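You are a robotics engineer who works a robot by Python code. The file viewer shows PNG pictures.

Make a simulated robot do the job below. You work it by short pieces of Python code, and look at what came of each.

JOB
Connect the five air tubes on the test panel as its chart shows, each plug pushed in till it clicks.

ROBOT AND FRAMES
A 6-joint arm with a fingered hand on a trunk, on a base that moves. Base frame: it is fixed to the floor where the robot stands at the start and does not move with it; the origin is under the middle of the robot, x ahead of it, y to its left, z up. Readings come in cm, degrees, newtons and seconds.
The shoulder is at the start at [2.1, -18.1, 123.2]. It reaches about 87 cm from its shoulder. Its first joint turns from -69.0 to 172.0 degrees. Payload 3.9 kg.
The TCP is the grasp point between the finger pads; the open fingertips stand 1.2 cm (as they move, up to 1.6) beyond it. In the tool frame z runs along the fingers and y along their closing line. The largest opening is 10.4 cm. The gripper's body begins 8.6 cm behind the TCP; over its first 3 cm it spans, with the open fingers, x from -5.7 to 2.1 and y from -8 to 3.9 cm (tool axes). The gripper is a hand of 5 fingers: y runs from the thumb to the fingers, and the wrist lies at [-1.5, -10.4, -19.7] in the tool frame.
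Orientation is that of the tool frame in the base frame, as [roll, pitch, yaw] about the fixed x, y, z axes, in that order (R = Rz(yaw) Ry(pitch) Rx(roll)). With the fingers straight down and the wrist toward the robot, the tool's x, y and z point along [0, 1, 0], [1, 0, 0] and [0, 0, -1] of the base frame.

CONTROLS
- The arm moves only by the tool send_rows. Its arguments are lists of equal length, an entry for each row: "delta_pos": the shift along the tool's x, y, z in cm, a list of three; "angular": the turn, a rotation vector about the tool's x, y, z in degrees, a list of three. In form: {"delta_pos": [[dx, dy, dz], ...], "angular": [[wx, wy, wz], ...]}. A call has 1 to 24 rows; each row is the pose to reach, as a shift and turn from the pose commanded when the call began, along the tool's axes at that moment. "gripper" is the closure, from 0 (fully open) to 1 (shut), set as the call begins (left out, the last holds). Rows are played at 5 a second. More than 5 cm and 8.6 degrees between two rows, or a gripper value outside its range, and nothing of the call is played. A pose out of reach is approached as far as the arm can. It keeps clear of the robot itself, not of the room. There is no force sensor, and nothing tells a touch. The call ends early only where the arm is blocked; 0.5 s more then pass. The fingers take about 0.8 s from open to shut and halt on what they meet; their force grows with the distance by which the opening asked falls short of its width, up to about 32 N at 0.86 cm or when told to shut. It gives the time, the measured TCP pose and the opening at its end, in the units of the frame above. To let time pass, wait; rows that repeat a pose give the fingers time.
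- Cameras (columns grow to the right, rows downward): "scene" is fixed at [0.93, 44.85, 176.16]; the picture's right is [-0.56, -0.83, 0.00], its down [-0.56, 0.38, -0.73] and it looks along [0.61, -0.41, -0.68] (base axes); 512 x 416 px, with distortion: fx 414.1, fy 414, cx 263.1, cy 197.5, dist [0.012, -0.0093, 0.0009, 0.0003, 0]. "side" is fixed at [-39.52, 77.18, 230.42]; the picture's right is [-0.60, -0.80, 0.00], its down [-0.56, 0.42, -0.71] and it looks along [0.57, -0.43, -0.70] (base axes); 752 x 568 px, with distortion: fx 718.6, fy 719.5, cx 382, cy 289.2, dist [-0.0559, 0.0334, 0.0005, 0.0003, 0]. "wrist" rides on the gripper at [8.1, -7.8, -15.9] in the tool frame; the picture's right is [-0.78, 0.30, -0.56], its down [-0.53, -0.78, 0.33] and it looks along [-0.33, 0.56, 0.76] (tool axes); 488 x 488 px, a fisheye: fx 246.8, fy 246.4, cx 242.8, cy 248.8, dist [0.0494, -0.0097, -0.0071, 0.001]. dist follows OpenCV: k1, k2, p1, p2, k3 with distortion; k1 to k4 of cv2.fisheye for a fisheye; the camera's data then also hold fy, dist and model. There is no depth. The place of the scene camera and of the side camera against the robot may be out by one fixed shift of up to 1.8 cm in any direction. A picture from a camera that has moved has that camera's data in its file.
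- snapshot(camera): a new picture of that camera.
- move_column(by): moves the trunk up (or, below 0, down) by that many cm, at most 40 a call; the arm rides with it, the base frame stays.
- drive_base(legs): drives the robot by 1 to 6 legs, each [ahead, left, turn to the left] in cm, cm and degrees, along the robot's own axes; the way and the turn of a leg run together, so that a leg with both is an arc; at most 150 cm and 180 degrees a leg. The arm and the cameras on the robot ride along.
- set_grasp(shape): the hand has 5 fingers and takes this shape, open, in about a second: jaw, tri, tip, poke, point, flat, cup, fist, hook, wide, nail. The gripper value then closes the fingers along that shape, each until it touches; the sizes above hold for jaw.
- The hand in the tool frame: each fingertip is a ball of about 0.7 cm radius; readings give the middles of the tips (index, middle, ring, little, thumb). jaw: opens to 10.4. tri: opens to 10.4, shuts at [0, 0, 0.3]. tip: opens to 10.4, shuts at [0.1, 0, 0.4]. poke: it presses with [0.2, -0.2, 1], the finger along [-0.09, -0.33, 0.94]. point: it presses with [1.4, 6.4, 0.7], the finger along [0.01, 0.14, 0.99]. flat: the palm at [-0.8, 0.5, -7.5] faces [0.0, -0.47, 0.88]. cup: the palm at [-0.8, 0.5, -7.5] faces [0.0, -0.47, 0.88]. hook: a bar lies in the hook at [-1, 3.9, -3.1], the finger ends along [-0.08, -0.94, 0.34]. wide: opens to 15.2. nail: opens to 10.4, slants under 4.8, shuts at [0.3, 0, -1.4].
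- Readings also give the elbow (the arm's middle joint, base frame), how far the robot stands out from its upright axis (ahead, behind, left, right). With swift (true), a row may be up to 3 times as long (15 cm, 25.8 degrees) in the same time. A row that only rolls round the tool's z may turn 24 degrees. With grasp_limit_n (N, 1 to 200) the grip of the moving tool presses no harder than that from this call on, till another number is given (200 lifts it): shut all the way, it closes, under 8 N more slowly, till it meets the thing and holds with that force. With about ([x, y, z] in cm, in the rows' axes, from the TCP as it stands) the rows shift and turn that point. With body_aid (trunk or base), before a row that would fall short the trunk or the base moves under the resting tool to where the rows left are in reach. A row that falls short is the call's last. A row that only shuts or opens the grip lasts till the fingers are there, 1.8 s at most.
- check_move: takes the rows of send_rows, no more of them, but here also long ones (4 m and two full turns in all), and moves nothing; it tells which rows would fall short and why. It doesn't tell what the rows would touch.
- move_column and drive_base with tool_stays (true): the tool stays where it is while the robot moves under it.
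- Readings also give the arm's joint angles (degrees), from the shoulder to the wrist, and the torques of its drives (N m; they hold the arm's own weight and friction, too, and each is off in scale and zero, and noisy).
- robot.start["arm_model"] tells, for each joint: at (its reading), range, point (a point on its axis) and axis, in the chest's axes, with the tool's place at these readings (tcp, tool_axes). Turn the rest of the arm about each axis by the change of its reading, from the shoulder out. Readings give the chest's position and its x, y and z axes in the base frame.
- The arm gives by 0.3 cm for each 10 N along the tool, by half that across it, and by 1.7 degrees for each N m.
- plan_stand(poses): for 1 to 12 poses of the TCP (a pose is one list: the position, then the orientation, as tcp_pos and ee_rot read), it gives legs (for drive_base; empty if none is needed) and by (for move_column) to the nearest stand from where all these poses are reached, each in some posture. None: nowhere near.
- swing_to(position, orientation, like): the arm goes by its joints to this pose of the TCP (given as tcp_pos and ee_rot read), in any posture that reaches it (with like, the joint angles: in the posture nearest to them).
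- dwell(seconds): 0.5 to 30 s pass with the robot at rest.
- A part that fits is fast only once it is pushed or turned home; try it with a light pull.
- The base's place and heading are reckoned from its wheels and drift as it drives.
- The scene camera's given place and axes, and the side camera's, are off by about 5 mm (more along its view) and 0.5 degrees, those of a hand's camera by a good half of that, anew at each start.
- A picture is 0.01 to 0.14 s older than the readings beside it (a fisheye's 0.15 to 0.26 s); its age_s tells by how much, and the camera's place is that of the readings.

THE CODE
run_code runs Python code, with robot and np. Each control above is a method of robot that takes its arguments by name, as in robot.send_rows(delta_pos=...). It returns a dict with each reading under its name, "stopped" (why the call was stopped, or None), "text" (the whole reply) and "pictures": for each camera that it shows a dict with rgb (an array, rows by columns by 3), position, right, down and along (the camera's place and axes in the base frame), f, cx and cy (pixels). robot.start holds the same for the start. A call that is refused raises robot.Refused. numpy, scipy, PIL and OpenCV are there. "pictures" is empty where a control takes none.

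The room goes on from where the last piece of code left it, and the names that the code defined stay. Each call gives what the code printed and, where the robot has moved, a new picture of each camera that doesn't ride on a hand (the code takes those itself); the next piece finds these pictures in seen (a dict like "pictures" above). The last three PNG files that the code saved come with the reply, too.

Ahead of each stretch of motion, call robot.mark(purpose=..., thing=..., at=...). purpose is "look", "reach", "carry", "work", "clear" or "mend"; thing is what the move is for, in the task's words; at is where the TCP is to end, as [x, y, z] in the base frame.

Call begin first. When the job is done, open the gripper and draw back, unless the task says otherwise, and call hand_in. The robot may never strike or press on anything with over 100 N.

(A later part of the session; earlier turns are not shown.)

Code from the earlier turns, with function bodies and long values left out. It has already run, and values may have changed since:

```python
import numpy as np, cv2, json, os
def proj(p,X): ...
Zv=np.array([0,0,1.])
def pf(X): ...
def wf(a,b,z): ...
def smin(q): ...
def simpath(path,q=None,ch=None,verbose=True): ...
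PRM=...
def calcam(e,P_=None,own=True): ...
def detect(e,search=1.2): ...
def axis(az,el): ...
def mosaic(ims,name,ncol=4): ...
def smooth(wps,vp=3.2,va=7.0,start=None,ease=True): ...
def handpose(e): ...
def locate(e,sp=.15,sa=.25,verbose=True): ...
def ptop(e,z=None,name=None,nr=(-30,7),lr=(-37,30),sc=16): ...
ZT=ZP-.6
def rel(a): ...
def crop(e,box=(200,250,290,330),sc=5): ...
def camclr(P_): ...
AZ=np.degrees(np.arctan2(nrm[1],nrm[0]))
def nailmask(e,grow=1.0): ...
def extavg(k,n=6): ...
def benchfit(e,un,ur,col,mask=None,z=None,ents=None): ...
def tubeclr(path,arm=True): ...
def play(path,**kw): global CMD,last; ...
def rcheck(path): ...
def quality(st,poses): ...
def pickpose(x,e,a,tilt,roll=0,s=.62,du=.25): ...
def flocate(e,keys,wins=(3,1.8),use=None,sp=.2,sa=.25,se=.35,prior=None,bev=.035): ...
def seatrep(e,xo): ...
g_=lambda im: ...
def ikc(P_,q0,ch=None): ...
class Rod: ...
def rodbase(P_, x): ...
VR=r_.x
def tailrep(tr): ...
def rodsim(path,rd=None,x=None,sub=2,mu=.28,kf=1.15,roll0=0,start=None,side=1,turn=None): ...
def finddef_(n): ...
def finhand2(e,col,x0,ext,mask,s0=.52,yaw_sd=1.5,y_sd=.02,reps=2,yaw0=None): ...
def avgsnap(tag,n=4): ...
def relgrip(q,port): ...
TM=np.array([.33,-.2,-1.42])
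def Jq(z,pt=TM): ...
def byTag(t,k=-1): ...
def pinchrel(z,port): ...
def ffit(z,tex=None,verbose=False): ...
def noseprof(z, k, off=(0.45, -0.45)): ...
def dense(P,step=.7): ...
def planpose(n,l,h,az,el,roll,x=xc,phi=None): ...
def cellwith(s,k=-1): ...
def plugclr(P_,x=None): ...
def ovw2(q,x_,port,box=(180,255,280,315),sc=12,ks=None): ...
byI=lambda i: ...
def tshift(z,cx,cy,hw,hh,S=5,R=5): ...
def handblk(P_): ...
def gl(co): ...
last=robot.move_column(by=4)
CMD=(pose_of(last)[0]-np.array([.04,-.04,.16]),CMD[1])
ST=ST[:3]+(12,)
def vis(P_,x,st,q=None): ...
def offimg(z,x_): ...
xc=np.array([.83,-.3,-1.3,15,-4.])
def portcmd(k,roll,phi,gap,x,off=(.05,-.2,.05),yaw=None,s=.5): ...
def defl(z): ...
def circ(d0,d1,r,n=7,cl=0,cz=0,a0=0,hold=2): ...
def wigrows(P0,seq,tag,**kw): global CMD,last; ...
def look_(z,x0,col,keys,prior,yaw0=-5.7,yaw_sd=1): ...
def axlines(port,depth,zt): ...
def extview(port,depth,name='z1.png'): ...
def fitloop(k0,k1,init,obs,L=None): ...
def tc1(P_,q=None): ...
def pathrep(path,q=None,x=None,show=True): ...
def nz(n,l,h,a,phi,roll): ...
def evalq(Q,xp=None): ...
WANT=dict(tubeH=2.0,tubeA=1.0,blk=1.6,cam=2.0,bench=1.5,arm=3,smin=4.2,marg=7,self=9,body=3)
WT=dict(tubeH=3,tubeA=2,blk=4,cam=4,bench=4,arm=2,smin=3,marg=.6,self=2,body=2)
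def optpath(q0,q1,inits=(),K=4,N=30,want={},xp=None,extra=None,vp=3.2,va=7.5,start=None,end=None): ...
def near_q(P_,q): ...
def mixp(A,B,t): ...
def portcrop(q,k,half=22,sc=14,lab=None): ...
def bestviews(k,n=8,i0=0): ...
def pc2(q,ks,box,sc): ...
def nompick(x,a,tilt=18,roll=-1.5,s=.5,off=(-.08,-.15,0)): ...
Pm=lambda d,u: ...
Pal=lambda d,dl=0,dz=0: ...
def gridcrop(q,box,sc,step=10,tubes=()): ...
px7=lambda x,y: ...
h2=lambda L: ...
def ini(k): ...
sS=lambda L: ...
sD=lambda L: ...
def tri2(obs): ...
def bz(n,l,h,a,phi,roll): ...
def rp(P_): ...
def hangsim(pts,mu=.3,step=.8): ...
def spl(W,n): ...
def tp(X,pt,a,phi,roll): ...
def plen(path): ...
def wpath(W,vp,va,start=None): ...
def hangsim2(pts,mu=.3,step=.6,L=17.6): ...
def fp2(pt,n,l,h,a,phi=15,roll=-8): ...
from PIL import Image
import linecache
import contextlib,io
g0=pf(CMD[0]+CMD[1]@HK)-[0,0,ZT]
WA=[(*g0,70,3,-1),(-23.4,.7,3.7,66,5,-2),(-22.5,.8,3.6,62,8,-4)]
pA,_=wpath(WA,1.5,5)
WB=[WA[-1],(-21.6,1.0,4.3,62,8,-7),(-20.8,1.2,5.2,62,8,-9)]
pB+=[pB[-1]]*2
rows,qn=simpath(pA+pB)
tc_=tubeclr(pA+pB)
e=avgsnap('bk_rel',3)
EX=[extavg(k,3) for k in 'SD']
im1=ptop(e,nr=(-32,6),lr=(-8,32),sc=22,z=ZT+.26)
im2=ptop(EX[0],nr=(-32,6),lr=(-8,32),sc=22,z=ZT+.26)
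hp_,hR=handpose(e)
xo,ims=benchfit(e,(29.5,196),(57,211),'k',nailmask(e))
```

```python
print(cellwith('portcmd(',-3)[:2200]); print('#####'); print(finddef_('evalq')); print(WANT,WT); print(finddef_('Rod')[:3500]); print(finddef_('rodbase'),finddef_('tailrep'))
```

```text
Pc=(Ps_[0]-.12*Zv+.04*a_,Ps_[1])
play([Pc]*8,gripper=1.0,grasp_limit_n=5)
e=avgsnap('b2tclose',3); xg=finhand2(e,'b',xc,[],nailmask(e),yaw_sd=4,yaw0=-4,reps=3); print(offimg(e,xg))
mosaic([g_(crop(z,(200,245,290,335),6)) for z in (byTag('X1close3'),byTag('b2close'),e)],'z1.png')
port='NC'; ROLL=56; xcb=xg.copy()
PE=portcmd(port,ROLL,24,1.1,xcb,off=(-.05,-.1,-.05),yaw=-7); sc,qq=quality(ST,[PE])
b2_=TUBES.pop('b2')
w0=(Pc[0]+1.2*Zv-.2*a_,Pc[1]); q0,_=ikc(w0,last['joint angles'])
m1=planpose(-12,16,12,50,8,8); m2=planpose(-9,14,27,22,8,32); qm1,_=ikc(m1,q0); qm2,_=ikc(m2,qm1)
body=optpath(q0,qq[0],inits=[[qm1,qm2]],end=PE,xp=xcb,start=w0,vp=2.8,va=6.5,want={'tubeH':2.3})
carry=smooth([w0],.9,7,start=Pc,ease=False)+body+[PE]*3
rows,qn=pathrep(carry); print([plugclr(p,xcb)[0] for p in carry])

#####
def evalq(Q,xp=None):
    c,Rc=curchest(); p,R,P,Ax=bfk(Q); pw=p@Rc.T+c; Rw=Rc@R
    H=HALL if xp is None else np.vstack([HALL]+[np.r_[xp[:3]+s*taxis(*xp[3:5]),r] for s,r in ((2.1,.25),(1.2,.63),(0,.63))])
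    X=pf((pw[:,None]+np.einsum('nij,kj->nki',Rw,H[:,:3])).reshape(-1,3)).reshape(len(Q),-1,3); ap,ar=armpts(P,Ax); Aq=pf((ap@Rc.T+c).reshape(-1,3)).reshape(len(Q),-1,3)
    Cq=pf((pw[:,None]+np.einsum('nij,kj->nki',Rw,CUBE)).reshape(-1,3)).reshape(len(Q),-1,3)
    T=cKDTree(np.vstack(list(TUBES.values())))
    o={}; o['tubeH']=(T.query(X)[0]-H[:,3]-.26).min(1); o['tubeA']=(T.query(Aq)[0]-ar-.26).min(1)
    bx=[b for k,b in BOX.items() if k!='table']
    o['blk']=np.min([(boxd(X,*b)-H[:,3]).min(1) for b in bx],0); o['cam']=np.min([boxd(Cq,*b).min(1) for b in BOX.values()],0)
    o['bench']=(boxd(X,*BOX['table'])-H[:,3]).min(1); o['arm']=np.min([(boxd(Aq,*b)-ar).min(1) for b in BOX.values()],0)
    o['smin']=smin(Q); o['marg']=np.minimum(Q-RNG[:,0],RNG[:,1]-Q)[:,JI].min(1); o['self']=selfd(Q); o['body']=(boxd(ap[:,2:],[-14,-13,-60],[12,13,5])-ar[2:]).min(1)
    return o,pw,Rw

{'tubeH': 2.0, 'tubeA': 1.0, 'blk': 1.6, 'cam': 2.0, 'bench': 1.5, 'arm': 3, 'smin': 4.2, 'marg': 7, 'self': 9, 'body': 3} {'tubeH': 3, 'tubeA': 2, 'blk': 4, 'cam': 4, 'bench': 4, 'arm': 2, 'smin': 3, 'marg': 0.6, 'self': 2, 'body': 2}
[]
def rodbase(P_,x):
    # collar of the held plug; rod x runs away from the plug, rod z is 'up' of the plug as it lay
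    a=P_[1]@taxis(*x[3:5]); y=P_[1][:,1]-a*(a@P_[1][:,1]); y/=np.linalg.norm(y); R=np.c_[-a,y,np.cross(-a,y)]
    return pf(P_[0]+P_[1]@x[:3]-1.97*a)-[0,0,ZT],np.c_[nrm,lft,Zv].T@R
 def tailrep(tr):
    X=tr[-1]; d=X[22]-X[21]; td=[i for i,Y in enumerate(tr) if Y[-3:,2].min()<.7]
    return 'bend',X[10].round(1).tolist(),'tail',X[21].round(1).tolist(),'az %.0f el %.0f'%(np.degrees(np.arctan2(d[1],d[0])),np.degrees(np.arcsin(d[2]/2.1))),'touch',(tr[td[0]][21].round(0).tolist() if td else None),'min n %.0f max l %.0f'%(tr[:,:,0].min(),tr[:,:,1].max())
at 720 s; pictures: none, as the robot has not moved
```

```python
xo0=xo.copy(); azp=(xo[3]-AZ+180)%360-180; a_=axis(xo[3],0)
Pk=nompick(xo,azp-3.5); Ppre=(Pk[0]+2.1*Zv-1.8*a_,Pk[1])
qc=np.array(last['joint angles']); qpre,er=ikc(Ppre,qc); qk,er2=ikc(Pk,qpre); print(qpre.round(0),er,smin(qpre[None]),qk.round(0),er2,smin(qk[None]))
mid=bz(-19.5,7.5,7.0,62,12,-6)
app=smooth([mid,(Ppre[0]+1.2*Zv-2.2*a_,Ppre[1]),Ppre],3.0,6)+[Ppre]*3
rows,qn=pathrep(app); rcheck(app)
print(xc,TM)
for ro in (-25,-30,-33,-36,-40):
    for ph in (22,26,30,33):
        out=[]
        for gap in (1.1,-.9):
            PE=portcmd('P',ro,ph,gap,xc,off=(-.05,-.1,0),yaw=-6)
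            with contextlib.redirect_stdout(io.StringIO()): sc_,qq=quality(ST,[PE])
            out.append((tc1(PE,qq[0]),handblk(PE),round(camclr(PE)[1],1),camclr(PE)[0],round(float(smin(qq[0][None])[0]),1)))
        print(ro,ph,out)
```

```text
[ -1.  18.   0.  94.  -8. -59.  68.] 2.959727777190629e-14 [9.26] [  2.  15.   0.  88. -11. -55.  68.] 3.043798712368272e-14 [8.83]
q_end [ -1.  18.  94.  -8. -59.  68.] err 0.00 armclr 12.0 handclr 1.9 smin 6.8 maxstep 5 margin 34
[-20.5   1.8   4.5] [65.  -7.1 -8.3] smin 6.8 (2.3, 'b2', 5) (13.5, 'plug1A') cam 17.5 self 12
[-20.1   3.4   4.9] [65.2 -6.1 -7.6] smin 7.1 (2.4, 'b2', 5) (13.6, 'plug1A') cam 18.2 self 12
[-19.6   5.9   5.6] [65.5 -4.5 -6.5] smin 7.5 (2.4, 'o2', 5) (14.0, 'plug1A') cam 19.2 self 11
[-18.6   8.1   5.7] [65.8 -2.7 -5.3] smin 8.2 (2.5, 'o2', 4) (14.2, 'valve') cam 19.6 self 11
[-17.1  10.    5.1] [66.  -0.8 -4.1] smin 8.9 (2.7, 'o2', 4) (13.1, 'valve') cam 19.5 self 11
[-15.4  11.8   4.4] [66.2  1.1 -2.8] smin 9.3 (3.6, 'o2', 4) (12.2, 'reg') cam 18.7 self 11
[-14.   13.7   3.6] [66.3  2.4 -2. ] smin 9.4 (5.0, 'o2', 3) (10.4, 'reg') cam 18.1 self 10
[-13.2  14.9   2.9] [66.3  2.9 -1.7] smin 9.3 (6.0, 'o2', 3) (9.5, 'reg') cam 17.7 self 10
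[-13.   15.4   2.6] [66.3  2.9 -1.7] smin 9.3 (6.5, 'o2', 3) (9.2, 'reg') cam 17.4 self 10
[-13.   15.4   2.6] [66.3  2.9 -1.7] smin 9.3 (6.5, 'o2', 3) (9.2, 'reg') cam 17.4 self 10
[-13.   15.4   2.6] [66.3  2.9 -1.7] smin 9.3 (6.5, 'o2', 3) (9.2, 'reg') cam 17.4 self 10
[-13.   15.4   2.6] [66.3  2.9 -1.7] smin 9.3 (6.5, 'o2', 3) (9.2, 'reg') cam 17.4 self 10
check: every row is in reach | fingertips at the last pose, as now bent (base frame): [[56.0, 27.8, 87.0], [50.3, 27.4, 91.4], [49.3, 25.9, 91.7], [48.8, 24.8, 92.0], [47.3, 31.2, 86.8]]
[ 0.83 -0.3  -1.3  15.   -4.  ] [ 0.33 -0.2  -1.42]
-25 22 [((0.7, 'o2', 3), (-0.3, 'nest'), np.float64(-0.5), 'nest', 6.7), ((1.5, 'o2', 2), (-0.8, 'nest'), np.float64(-0.8), 'nest', 5.4)]
-25 26 [((0.5, 'o2', 3), (0.9, 'nest'), np.float64(0.7), 'nest', 7.1), ((1.5, 'o2', 2), (-0.7, 'nest'), np.float64(-0.6), 'nest', 5.9)]
-25 30 [((0.4, 'o2', 3), (1.5, 'plug1A'), np.float64(1.8), 'nest', 7.3), ((1.6, 'o2', 2), (0.2, 'nest'), np.float64(-0.2), 'nest', 6.3)]
-25 33 [((0.4, 'o2', 3), (1.5, 'plug1A'), np.float64(2.5), 'plugNO', 7.5), ((1.6, 'o2', 2), (0.7, 'valve'), np.float64(0.7), 'nest', 6.5)]
-30 22 [((1.3, 'o2', 3), (0.7, 'nest'), np.float64(0.7), 'nest', 6.1), ((2.2, 'b2', 12), (0.5, 'nest'), np.float64(0.2), 'nest', 4.6)]
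-30 26 [((1.1, 'o2', 3), (1.5, 'nest'), np.float64(1.0), 'nest', 6.5), ((2.2, 'b2', 12), (0.6, 'nest'), np.float64(0.5), 'nest', 5.2)]
-30 30 [((1.1, 'o2', 3), (1.8, 'plug1A'), np.float64(2.0), 'nest', 6.8), ((2.1, 'b2', 12), (0.6, 'valve'), np.float64(0.8), 'nest', 5.7)]
-30 33 [((1.0, 'o2', 3), (1.8, 'plug1A'), np.float64(2.9), 'nest', 7.0), ((2.0, 'b2', 17), (0.6, 'valve'), np.float64(1.2), 'nest', 5.9)]
-33 22 [((1.7, 'o2', 3), (0.7, 'knob'), np.float64(0.5), 'knob', 5.7), ((2.4, 'b2', 12), (0.1, 'knob'), np.float64(-0.0), 'knob', 4.1)]
-33 26 [((1.5, 'o2', 3), (1.6, 'knob'), np.float64(1.6), 'knob', 6.1), ((2.4, 'b2', 12), (0.1, 'knob'), np.float64(-0.1), 'knob', 4.8)]
-33 30 [((1.5, 'o2', 3), (2.0, 'plug1A'), np.float64(2.6), 'nest', 6.5), ((2.4, 'b2', 12), (0.5, 'valve'), np.float64(0.8), 'knob', 5.3)]
-33 33 [((1.4, 'o2', 3), (2.0, 'plug1A'), np.float64(3.3), 'nest', 6.7), ((2.2, 'b2', 17), (0.5, 'valve'), np.float64(1.7), 'knob', 5.6)]
-36 22 [((2.1, 'o2', 3), (0.2, 'knob'), np.float64(0.2), 'knob', 5.2), ((2.6, 'b2', 12), (-0.6, 'knob'), np.float64(-0.8), 'knob', 3.4)]
-36 26 [((2.0, 'o2', 3), (1.3, 'knob'), np.float64(1.4), 'knob', 5.7), ((2.6, 'b2', 12), (-0.5, 'knob'), np.float64(-0.4), 'knob', 4.2)]
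-36 30 [((1.9, 'o2', 3), (2.2, 'plug1A'), np.float64(2.6), 'knob', 6.1), ((2.6, 'b2', 12), (0.5, 'knob'), np.float64(0.6), 'knob', 4.8)]
-36 33 [((1.9, 'o2', 3), (2.2, 'plug1A'), np.float64(3.4), 'reg', 6.3), ((2.4, 'b2', 17), (0.5, 'valve'), np.float64(1.5), 'knob', 5.1)]
-40 22 [((2.3, 'o2', 4), (0.1, 'knob'), np.float64(-0.1), 'knob', 4.5), ((2.9, 'b2', 12), (-1.3, 'knob'), np.float64(-1.4), 'knob', 2.2)]
-40 26 [((2.4, 'o2', 4), (1.3, 'knob'), np.float64(1.1), 'knob', 5.1), ((2.9, 'b2', 12), (-0.7, 'knob'), np.float64(-0.6), 'knob', 3.3)]
-40 30 [((2.4, 'o2', 4), (2.4, 'plug1A'), np.float64(2.4), 'reg', 5.5), ((2.8, 'b2', 12), (0.5, 'knob'), np.float64(0.4), 'knob', 4.1)]
-40 33 [((2.4, 'o2', 3), (2.4, 'plug1A'), np.float64(3.2), 'reg', 5.8), ((2.6, 'b2', 17), (0.5, 'valve'), np.float64(1.2), 'reg', 4.4)]
at 720 s; pictures: scene, side
```

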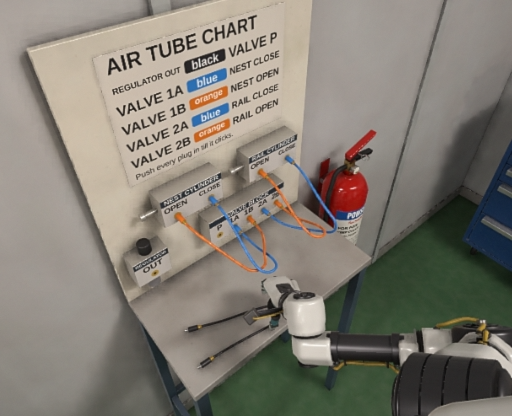

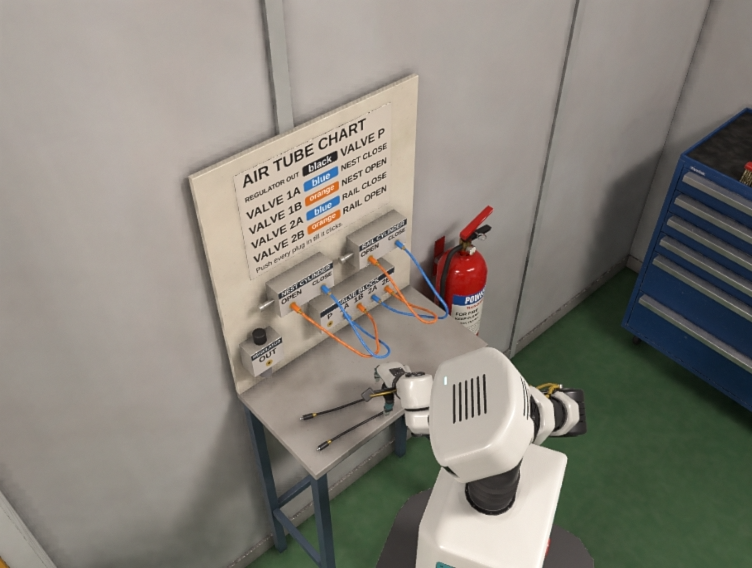

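```python
robot.mark(purpose='reach',thing='plug of the black tube',at=list(map(float,Pk[0])))
play(app,gripper=.755)
e=avgsnap('k1pre',3); detect(e); locate(e,sp=.25); flocate(e,['reg','valve'],prior=PRM[f"p{e['i']}"],sp=.25)
un,ur=proj(calcam(e),[xo0[:3]+1.2*a_,xo0[:3]-1.2*a_]); print(un,ur)
xo,ims=benchfit(e,un,ur,'k',nailmask(e)); ePre=e
Image.fromarray(e['rgb']).resize((976,976),Image.LANCZOS).save('w.png'); Image.fromarray(cv2.resize(ims[0],(700,700))).save('z1.png')
```

```text
t 722.8 stop None tcp [51.58 29.27 87.26] err(n,l,z) [-0.1  -0.18  0.01] rot err [-0.   -0.02  0.11] gap 2.56 tips [0.17, 1.98, -1.36] [0.23, -2.09, -1.44]
   q [-1.4, 18.3, 0.0, 94.7, -7.8, -59.0, 68.1] tq [7.59, 6.41, 0.71, 6.71, -1.24, 0.61, 0.16]
locate ['P', 'OUT'] res px 0.0 corr [ 0.05  0.01  0.01 -0.05 -0.02  0.04] hand-cmd(n,l,z) [-0.04 -0.18  0.03] [-0.05 -0.04  0.15]
flocate n 71 corr [-0.06 -0.06  0.01 -0.02 -0.14  0.24] hand-cmd [-0.11 -0.22  0.03] sd [0.05 0.05 0.07]
[197.75 282.89] [225.67 293.33]
plug n,l,h [-12.03  17.3    0.59] dir 65.8 el -3.4
at 723 s; pictures: scene, side, w.png, z1.png
```

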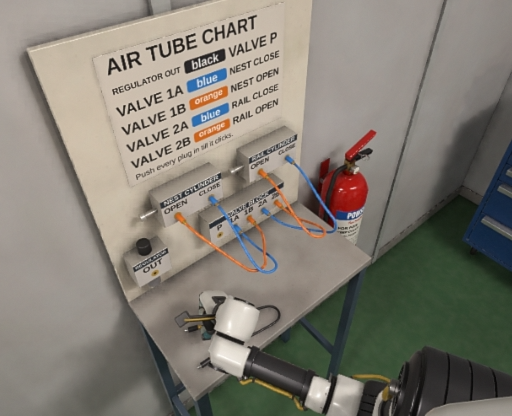

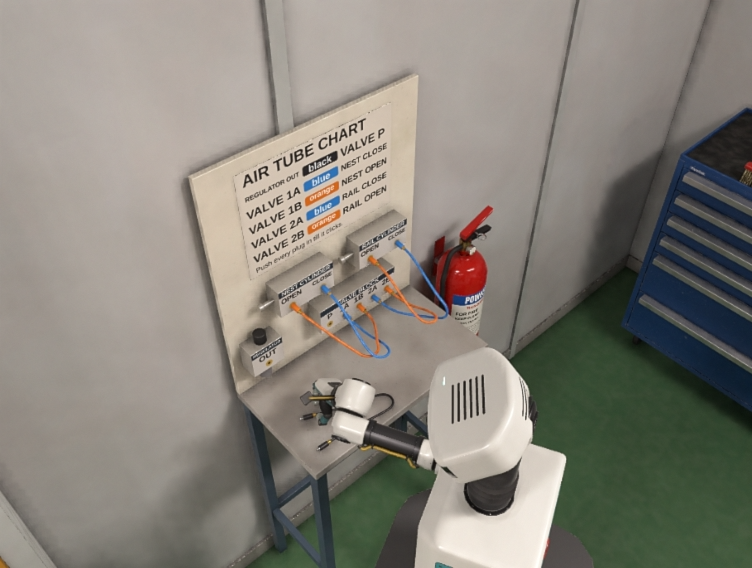

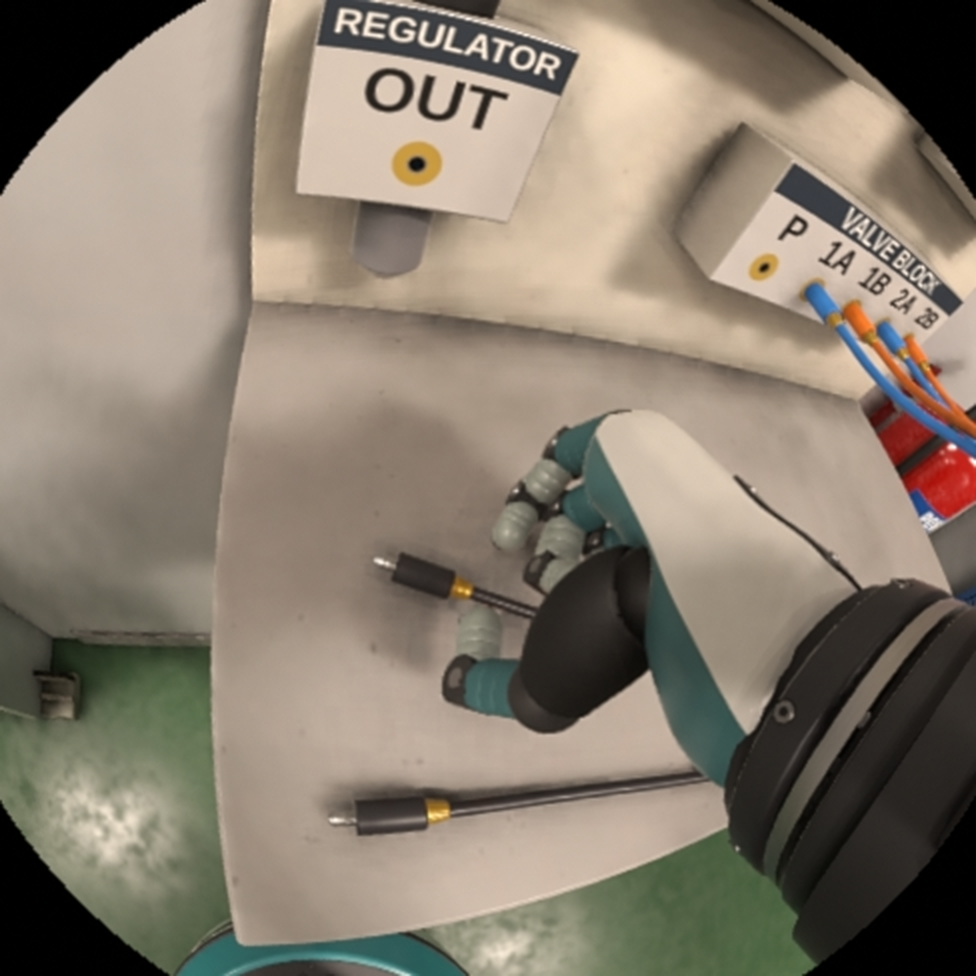

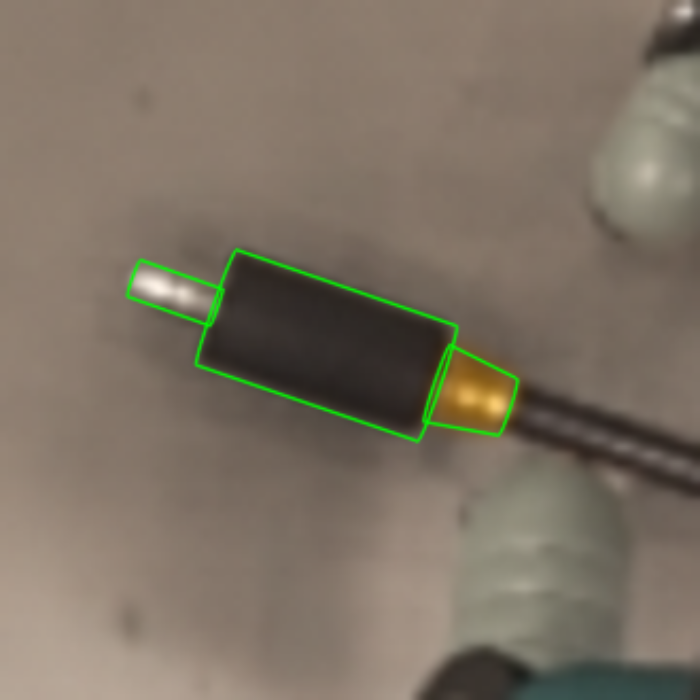

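```python
tq0=np.array(last['joint torques']); a_=axis(xo[3],0); azp=(xo[3]-AZ+180)%360-180
Ps_=pickpose(xo,e,azp-3.5,18,roll=-1.5,s=.57,du=ZT+.48-xo[2]); L1=(Ps_[0]+.7*Zv-.25*a_,Ps_[1])
path=smooth([L1,Ps_],1.0,5,ease=False)+[Ps_]*2; simpath(path); print([tc1(p) for p in path]); print(pf(Ps_[0])-pf(CMD[0]))
assert abs(azp-66)<10 and np.linalg.norm(Ps_[0]-CMD[0])<4
play(path,gripper=.755)
e=avgsnap('k1seat',2); detect(e); locate(e,sp=.25); flocate(e,['reg','valve'],prior=PRM[f"p{e['i']}"],sp=.25)
un,ur=proj(calcam(e),[xo[:3]+1.2*a_,xo[:3]-1.2*a_]); x2,ims2=benchfit(e,un,ur,'k',mask=nailmask(e)); seatrep(e,x2); eS_=e
Image.fromarray(np.hstack([cv2.resize(ims[0],(600,600)),cv2.resize(ims2[0],(600,600))])).save('z1.png')
```

```text
q_end [  2.  15.  87. -11. -55.  68.] err 0.00 armclr 9.8 handclr -0.2 smin 8.8 maxstep 3 margin 38
[(7.3, 'o2', 3), (8.1, 'o2', 3), (8.7, 'o2', 2), (8.7, 'o2', 2), (8.7, 'o2', 2)]
[ 0.72  1.68 -2.14]
t 723.9 stop None tcp [52.08 31.04 85.33] err(n,l,z) [-0.15 -0.15  0.22] rot err [-0.06 -0.27  0.4 ] gap 2.59 tips [0.17, 1.98, -1.36] [0.15, -2.0, -1.59]
   q [1.5, 14.7, 0.0, 88.9, -11.0, -55.8, 67.5] tq [7.09, 4.27, 0.97, 5.71, -0.6, 0.28, 0.02]
locate ['P', 'OUT'] res px 0.0 corr [ 0.02 -0.01  0.02 -0.02 -0.01  0.01] hand-cmd(n,l,z) [-0.13 -0.17  0.24] [-0.08 -0.28  0.41]
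flocate n 55 corr [-0.05 -0.04  0.02 -0.04 -0.04  0.11] hand-cmd [-0.18 -0.19  0.25] sd [0.07 0.05 0.07]
plug n,l,h [-11.94  17.33   0.52] dir 67.7 el -0.6
tips h [0.64 0.74] F 1.7 plug ahead 0.77 left -0.14 up -0.17 yaw diff -5.2
at 724 s; pictures: scene, side, z1.png
```

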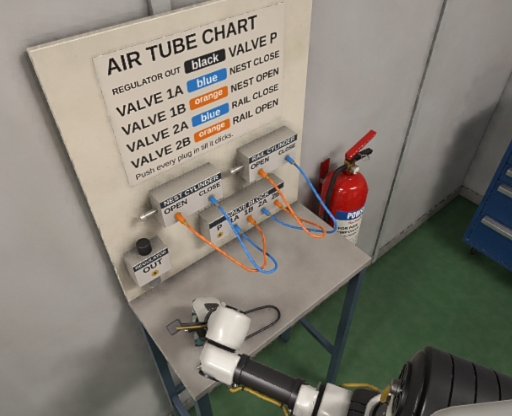

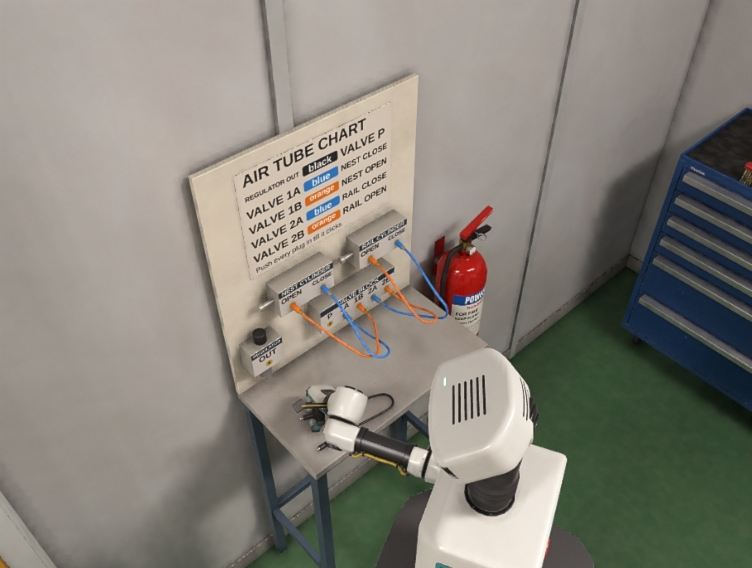

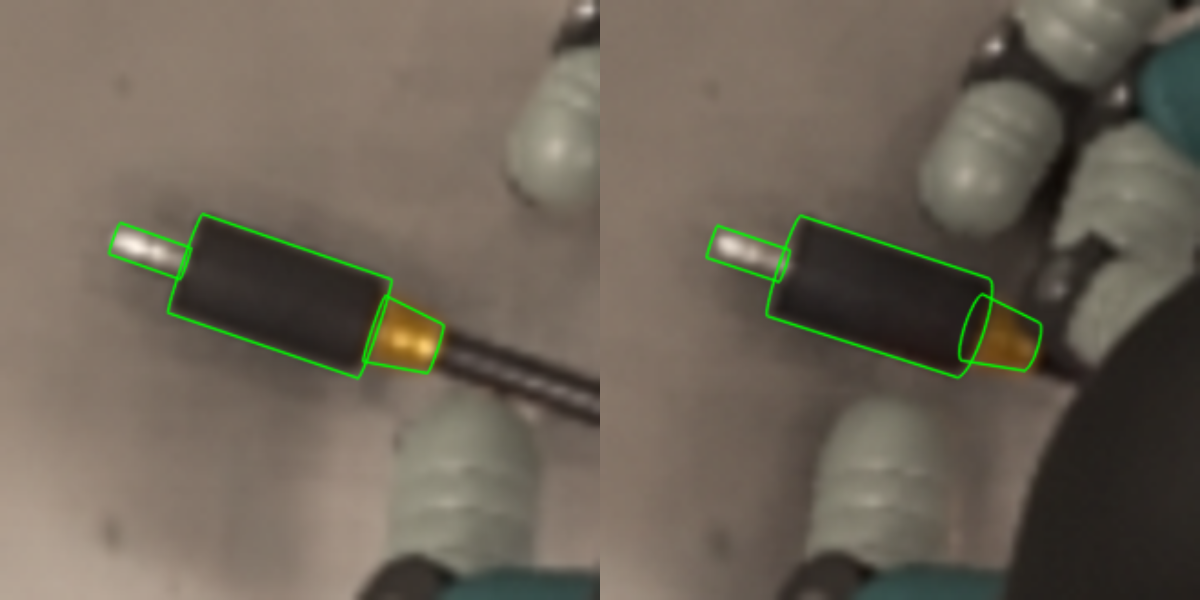

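```python
Pc=(Ps_[0]-.12*Zv+.10*a_,Ps_[1])
play([Pc]*8,gripper=1.0,grasp_limit_n=5)
e=avgsnap('k1close',3); xg=finhand2(e,'k',xc,[],nailmask(e),yaw_sd=4,yaw0=-4,reps=3); print(offimg(e,xg))
mosaic([g_(crop(z,(200,245,290,335),6)) for z in (byTag('b2close'),byTag('b2tclose'),e)],'z1.png')
```

```text
t 726.0 stop None tcp [52.25 31.19 85.39] err(n,l,z) [-0.   -0.11  0.4 ] rot err [-0.04 -0.48  0.34] gap 0.82 tips [0.41, 0.94, -1.41] [0.21, -1.42, -1.6]
   q [1.6, 14.6, 0.0, 88.5, -11.3, -55.4, 67.7] tq [6.74, 4.81, 0.83, 5.09, -0.85, 0.06, 0.02]
k1close C [ 0.91 -0.38 -1.43] phi 15.9 yaw -7.1 (prior -4.0) s 0.61 off -0.10 rms 1.59 tip [ 2.92 -0.63 -0.86]
(0.03, array([-0.2,  0. ]), array([-0.6, -1. ]), 0.76, 0.93)
at 726 s; pictures: scene, side, z1.png
```

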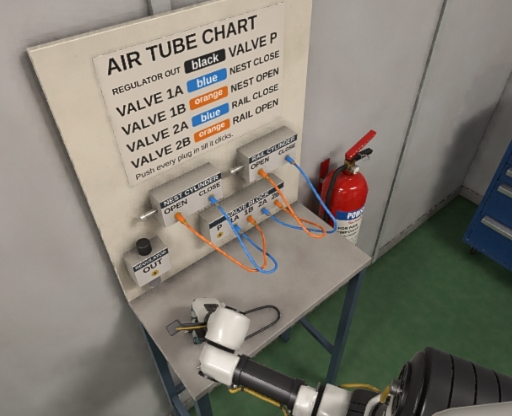

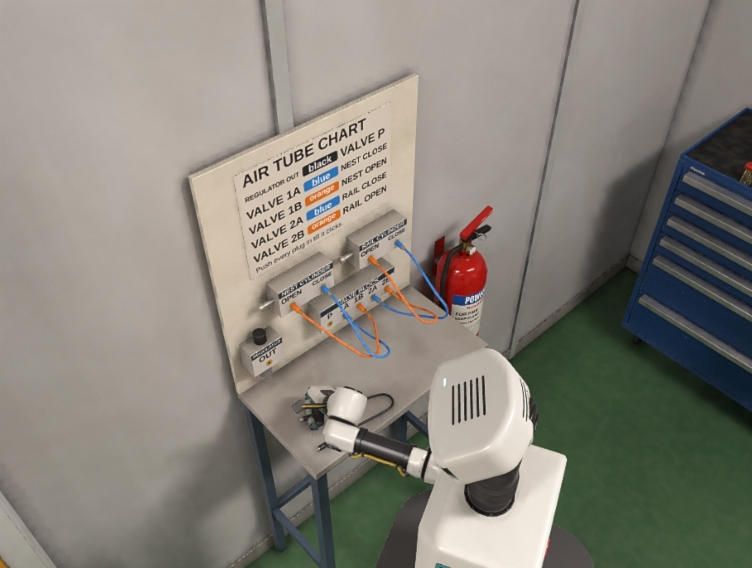

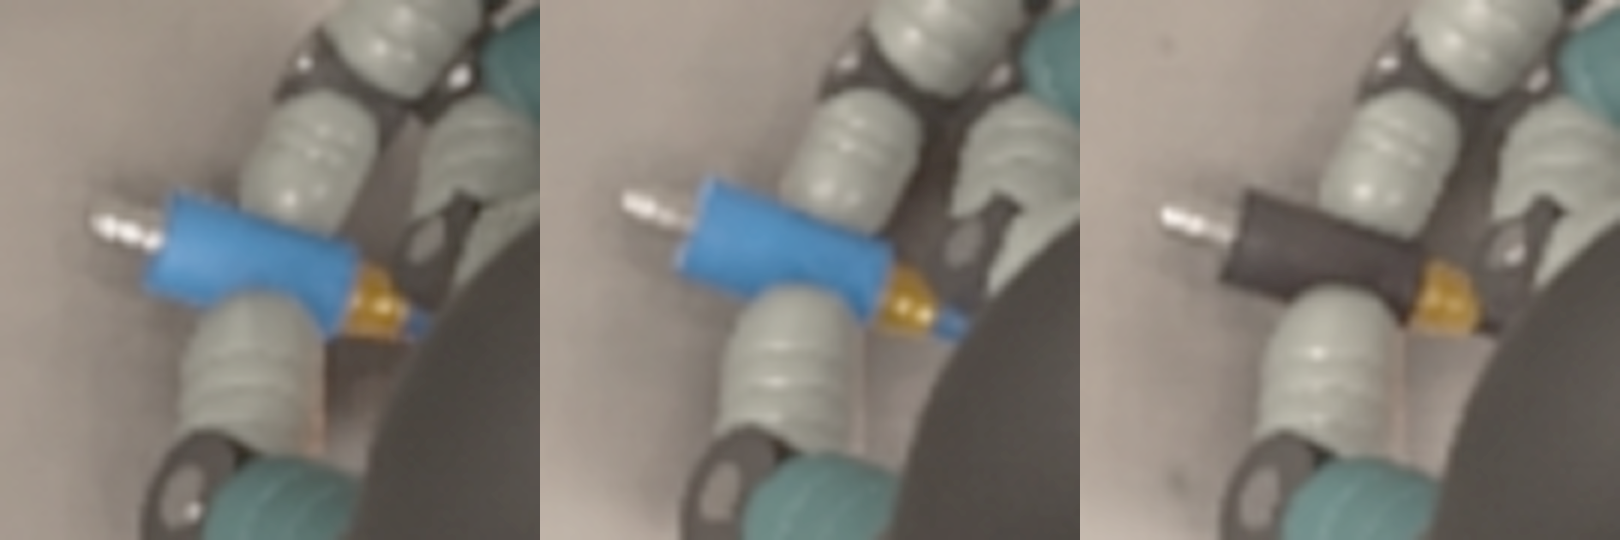

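```python
print(cellwith('class Rod',-2)[:3000] if 1 else '')
for n_,l_,az_ in ((-21,20,87),(-21,20,100),(-23,18,95),(-20,16,80),(-16,18,70),(-22,22,90)):
    xt=np.r_[wf(n_,l_,ZT+.55),rel(az_),0]; Pt=nompick(xt,az_-3.5); q_,er=ikc(Pt,last['joint angles']); o,_,_=evalq(q_[None])
    print(n_,l_,az_,q_.round(0),round(er,2),{k:round(float(v[0]),1) for k,v in o.items()})
```

```text
for i,c in cells:
    if 'class Rod' in c and i<410: cc=c; ii=i
print(ii); s_=cc[cc.index('class Rod'):]; print(s_[:3500]); print(VR, finddef_('rodbase'))

-21 20 87 [-12.  16.   0. 105.   3. -52.  47.] 0.0 {'tubeH': 11.7, 'tubeA': 10.8, 'blk': 16.0, 'cam': 16.1, 'bench': -0.2, 'arm': 13.6, 'smin': 9.0, 'marg': 38.9, 'self': 8.2, 'body': 5.1}
-21 20 100 [-12.  22.   0. 105.  18. -50.  32.] 0.0 {'tubeH': 10.0, 'tubeA': 7.9, 'blk': 15.7, 'cam': 16.3, 'bench': -0.2, 'arm': 13.0, 'smin': 8.6, 'marg': 39.3, 'self': 6.8, 'body': 8.5}
-23 18 95 [-18.  23.   0. 108.  13. -48.  42.] 0.0 {'tubeH': 10.7, 'tubeA': 9.6, 'blk': 17.8, 'cam': 16.9, 'bench': -0.2, 'arm': 14.0, 'smin': 8.6, 'marg': 36.0, 'self': 7.6, 'body': 9.2}
-20 16 80 [-14.  21.   0. 103.   0. -50.  58.] 0.0 {'tubeH': 9.3, 'tubeA': 9.1, 'blk': 15.6, 'cam': 15.7, 'bench': -0.2, 'arm': 13.2, 'smin': 8.8, 'marg': 40.5, 'self': 9.2, 'body': 8.0}
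-16 18 70 [ -5.  14.   0.  95.  -9. -55.  65.] 0.0 {'tubeH': 10.0, 'tubeA': 9.6, 'blk': 11.8, 'cam': 15.5, 'bench': -0.2, 'arm': 11.1, 'smin': 8.8, 'marg': 37.3, 'self': 9.9, 'body': 4.2}
-22 22 90 [-12.  13.   0. 106.   3. -52.  42.] 0.0 {'tubeH': 13.3, 'tubeA': 12.2, 'blk': 16.9, 'cam': 16.4, 'bench': -0.2, 'arm': 13.9, 'smin': 9.0, 'marg': 35.8, 'self': 7.7, 'body': 3.3}
at 726 s; pictures: none, as the robot has not moved
```

```python
cs=sorted([(int(fn[4:]),''.join(v[2])) for fn,v in linecache.cache.items() if fn.startswith('code') and fn[4:].isdigit() and len(v)>2])
port='P'; ROLL=-33; xck=xg.copy()
PE=portcmd(port,ROLL,26,1.1,xck,off=(-.05,-.1,0),yaw=-6); sc_,qq=quality(ST,[PE])
w0=(Pc[0]+1.2*Zv-.2*a_,Pc[1]); q0,_=ikc(w0,last['joint angles'])
cands={}
for nm,ms in {'direct':[planpose(-10.5,12,6,42,12,-14),planpose(-8,5,9.5,15,18,-28)]}.items():
    qs=[]; q_=q0
    for m in ms: q_,er=ikc(m,q_); qs.append(q_)
    body=optpath(q0,qq[0],inits=[qs],end=PE,xp=xck,start=w0,vp=2.4,va=6.0,want={'tubeH':2.0})
    cands[nm]=smooth([w0],.9,7,start=Pc,ease=False)+body+[PE]*3
carry=cands['direct']; rows,qn=pathrep(carry); print([plugclr(p,xck)[0] for p in carry])
for side in (1,-1):
    rd=Rod(k=np.exp(VR[0])*1.15,mp=np.exp(VR[1]),side=side,wid=3.6,turn=166,mu=.4,L=43); p,R_=rodbase(Pc,xck); X=rd.solve(p,R_,it=150); print(side,X[[0,5,10,15,21]].round(1).tolist())
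```

```text
cost 4.7 {'tubeH': 2.0, 'tubeA': 5.3, 'blk': 0.8, 'cam': 1.5, 'bench': 0.8, 'arm': 7.2, 'smin': 6.1, 'marg': 32.6, 'self': 10.1, 'body': 4.3}
q_end [ 30.  18.  43. -61. -82. 130.] err 0.00 armclr 7.2 handclr 0.3 smin 6.3 maxstep 6 margin 33
[-12.3  17.1   0.9] [66.1  2.9 -1.5] smin 8.9 (7.8, 'o2', 'arm10') (8.5, 'knob') cam 16.0 self 10
[-12.3  17.    1.5] [66.1  2.9 -1.5] smin 9.1 (7.8, 'o2', 'arm10') (8.5, 'knob') cam 16.6 self 10
[-12.1  16.7   1.7] [65.   2.6 -2. ] smin 9.0 (7.8, 'o2', 'arm10') (8.6, 'knob') cam 16.5 self 10
[-11.6  15.9   2.1] [61.9  2.  -3.5] smin 9.0 (7.5, 'o2', 3) (8.4, 'reg') cam 15.8 self 11
[-11.   14.7   2.8] [57.5  1.4 -5.7] smin 8.9 (6.8, 'o2', 3) (8.2, 'reg') cam 14.9 self 11
[-10.3  13.4   3.4] [53.   0.9 -8.1] smin 8.9 (6.0, 'o2', 4) (8.2, 'reg') cam 13.9 self 11
[-9.6 12.2  4.1] [ 48.4   0.6 -10.6] smin 8.9 (5.2, 'o2', 4) (8.5, 'valve') cam 12.9 self 12
[-8.9 11.   4.7] [ 43.8   0.5 -13.1] smin 8.9 (4.5, 'o2', 4) (7.4, 'valve') cam 11.8 self 12
[-8.3  9.8  5.4] [ 39.2   0.7 -15.6] smin 9.0 (3.8, 'o2', 4) (6.6, 'valve') cam 10.7 self 13
[-7.6  8.6  6.1] [ 34.7   1.1 -18.2] smin 9.0 (3.2, 'o2', 4) (5.9, 'valve') cam 9.6 self 13
[-7.   7.3  6.7] [ 30.2   1.8 -20.7] smin 9.0 (2.7, 'o2', 4) (5.1, 'valve') cam 8.5 self 13
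[-6.4  6.1  7.4] [ 25.7   2.6 -23.2] smin 8.9 (2.3, 'o2', 4) (4.7, 'valve') cam 7.4 self 14
[-5.8  4.9  8.1] [ 21.3   3.7 -25.7] smin 8.6 (1.9, 'o2', 4) (4.4, 'valve') cam 6.2 self 14
[-5.2  3.7  8.8] [ 17.    4.9 -28.1] smin 8.3 (1.8, 'o2', 4) (4.2, 'valve') cam 5.0 self 14
[-4.6  2.4  9.5] [ 12.7   6.4 -30.3] smin 7.7 (1.8, 'o2', 4) (3.2, 'plug1A') cam 3.7 self 15
[-4.1  1.1 10.3] [  8.5   8.2 -32.5] smin 7.1 (1.6, 'o2', 3) (2.2, 'plug1A') cam 2.6 self 15
[-3.7  0.1 11. ] [  5.5   9.7 -33.9] smin 6.5 (1.6, 'o2', 3) (1.8, 'knob') cam 1.9 self 15
[-3.6 -0.2 11.2] [  4.4  10.3 -34.4] smin 6.3 (1.6, 'o2', 3) (1.6, 'knob') cam 1.6 self 15
[-3.6 -0.2 11.2] [  4.4  10.3 -34.4] smin 6.3 (1.6, 'o2', 3) (1.6, 'knob') cam 1.6 self 15
[-3.6 -0.2 11.2] [  4.4  10.3 -34.4] smin 6.3 (1.6, 'o2', 3) (1.6, 'knob') cam 1.6 self 15
[-3.6 -0.2 11.2] [  4.4  10.3 -34.4] smin 6.3 (1.6, 'o2', 3) (1.6, 'knob') cam 1.6 self 15
[12.0, 11.9, 11.6, 11.0, 10.1, 9.3, 8.7, 8.4, 7.9, 7.7, 7.6, 6.1, 4.6, 3.1, 1.9, 1.3, 0.9, 0.8, 0.8, 0.8, 0.8]
1 [[-13.6, 13.9, 0.4], [-17.4, 3.9, 0.2], [-15.9, -4.1, 0.3], [-9.4, 4.4, 0.2], [-2.1, 14.8, 0.7]]
-1 [[-13.6, 13.9, 0.4], [-17.4, 3.9, 0.2], [-23.9, -1.0, 0.2], [-23.1, 9.7, 0.2], [-21.5, 22.2, 0.7]]
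at 726 s; pictures: none, as the robot has not moved
```

```python
for turn,kf,mu in ((166,1.15,.4),(200,1.15,.3),(200,1.4,.6),(180,1.0,.6)):
    rd=Rod(k=np.exp(VR[0])*kf,mp=np.exp(VR[1]),side=-1,wid=3.3,turn=160,mu=mu,L=42.5); p,R_=rodbase(Pc,xck); X=rd.solve(p,R_,it=150); rd.prev=X.copy()
    rd.th0*=turn/160
    for _ in range(6): X=rd.move(p,R_)
    X0=X.copy()
    rd,tr=rodsim(carry,rd=rd,x=xck,start=Pc); print(turn,kf,mu,'start tail',X0[21].round(1),tailrep(tr)); print('   ',tr[-1][::3].round(0).tolist())
```

```text
166 1.15 0.4 start tail [-23.6  22.1   0.7] ('bend', [-22.8, -3.8, 1.1], 'tail', [-22.6, 19.0, 0.6], 'az 97 el 3', 'touch', [-24.0, 20.0, 1.0], 'min n -26 max l 22')
    [[-5.0, -0.0, 11.0], [-11.0, -1.0, 9.0], [-16.0, -2.0, 6.0], [-21.0, -4.0, 2.0], [-23.0, 0.0, 0.0], [-22.0, 6.0, 0.0], [-22.0, 13.0, 0.0], [-23.0, 19.0, 1.0]]
200 1.15 0.3 start tail [-18.1  21.8   0.7] ('bend', [-22.5, -5.0, 1.2], 'tail', [-11.5, 14.8, 0.6], 'az 67 el 2', 'touch', [-18.0, 20.0, 1.0], 'min n -25 max l 22')
    [[-5.0, -0.0, 11.0], [-11.0, -1.0, 9.0], [-16.0, -3.0, 5.0], [-21.0, -5.0, 3.0], [-21.0, -2.0, 0.0], [-17.0, 4.0, 0.0], [-14.0, 9.0, 0.0], [-12.0, 15.0, 1.0]]
200 1.4 0.6 start tail [-23.4  22.    0.7] ('bend', [-22.3, -5.4, 1.3], 'tail', [-19.2, 16.9, 0.6], 'az 93 el -0', 'touch', [-23.0, 20.0, 1.0], 'min n -25 max l 22')
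    [[-5.0, -0.0, 11.0], [-11.0, -1.0, 9.0], [-16.0, -2.0, 6.0], [-21.0, -6.0, 3.0], [-21.0, -2.0, 0.0], [-19.0, 4.0, 1.0], [-19.0, 11.0, 1.0], [-19.0, 17.0, 1.0]]
180 1.0 0.6 start tail [-23.6  22.1   0.7] ('bend', [-22.9, -3.5, 1.1], 'tail', [-23.1, 19.2, 0.6], 'az 100 el 3', 'touch', [-24.0, 20.0, 1.0], 'min n -26 max l 22')
    [[-5.0, -0.0, 11.0], [-11.0, -1.0, 9.0], [-16.0, -2.0, 6.0], [-21.0, -4.0, 2.0], [-23.0, 0.0, 0.0], [-22.0, 7.0, 0.0], [-22.0, 13.0, 0.0], [-23.0, 19.0, 1.0]]
at 726 s; pictures: none, as the robot has not moved
```

```python
assert rows[:,9].min()>3 and 'every row' in rcheck(carry)
robot.mark(purpose='carry',thing='plug of the black tube to VALVE P',at=list(map(float,PE[0])))
play(carry,gripper=1.0,grasp_limit_n=12)
e1_=e=avgsnap('Ppre',4); detect(e); locate(e,sp=.25); flocate(e,['valve','nest'],prior=PRM[f"p{e['i']}"],sp=.25); print(last['fingertips'])
Image.fromarray(e['rgb']).resize((976,976),Image.LANCZOS).save('w.png'); Image.fromarray(g_(crop(e,(180,245,290,325),10))).save('z0.png')
```

```text
check: every row is in reach | fingertips at the last pose, as now bent (base frame): [[62.4, 13.8, 98.0], [59.3, 16.6, 99.8], [57.5, 16.8, 99.5], [56.3, 16.8, 99.3], [62.3, 15.9, 96.8]]
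t 730.9 stop None tcp [62.83 13.68 96.26] err(n,l,z) [ 0.01 -0.25  0.01] rot err [-0.36  0.03  0.1 ] gap 0.56 tips [0.32, 0.87, -1.34] [0.24, -1.32, -1.56]
   q [28.7, 17.5, 0.0, 44.7, -61.1, -83.0, 129.4] tq [13.59, 6.01, 0.9, 6.69, -1.25, -0.4, 0.12]
locate [] res px None corr [0. 0. 0. 0. 0. 0.] hand-cmd(n,l,z) [ 0.01 -0.25  0.01] [-0.36  0.03  0.1 ]
flocate n 79 corr [ 0.02  0.12 -0.05 -0.16 -0.1  -0.15] hand-cmd [ 0.02 -0.16 -0.  ] sd [0.04 0.04 0.05]
[[0.32, 0.87, -1.34], [-0.82, -0.34, -5.8], [-2.47, -0.41, -6.53], [-3.64, -0.52, -7.0], [0.24, -1.32, -1.56]]
at 731 s; pictures: scene, side, w.png, z0.png
```

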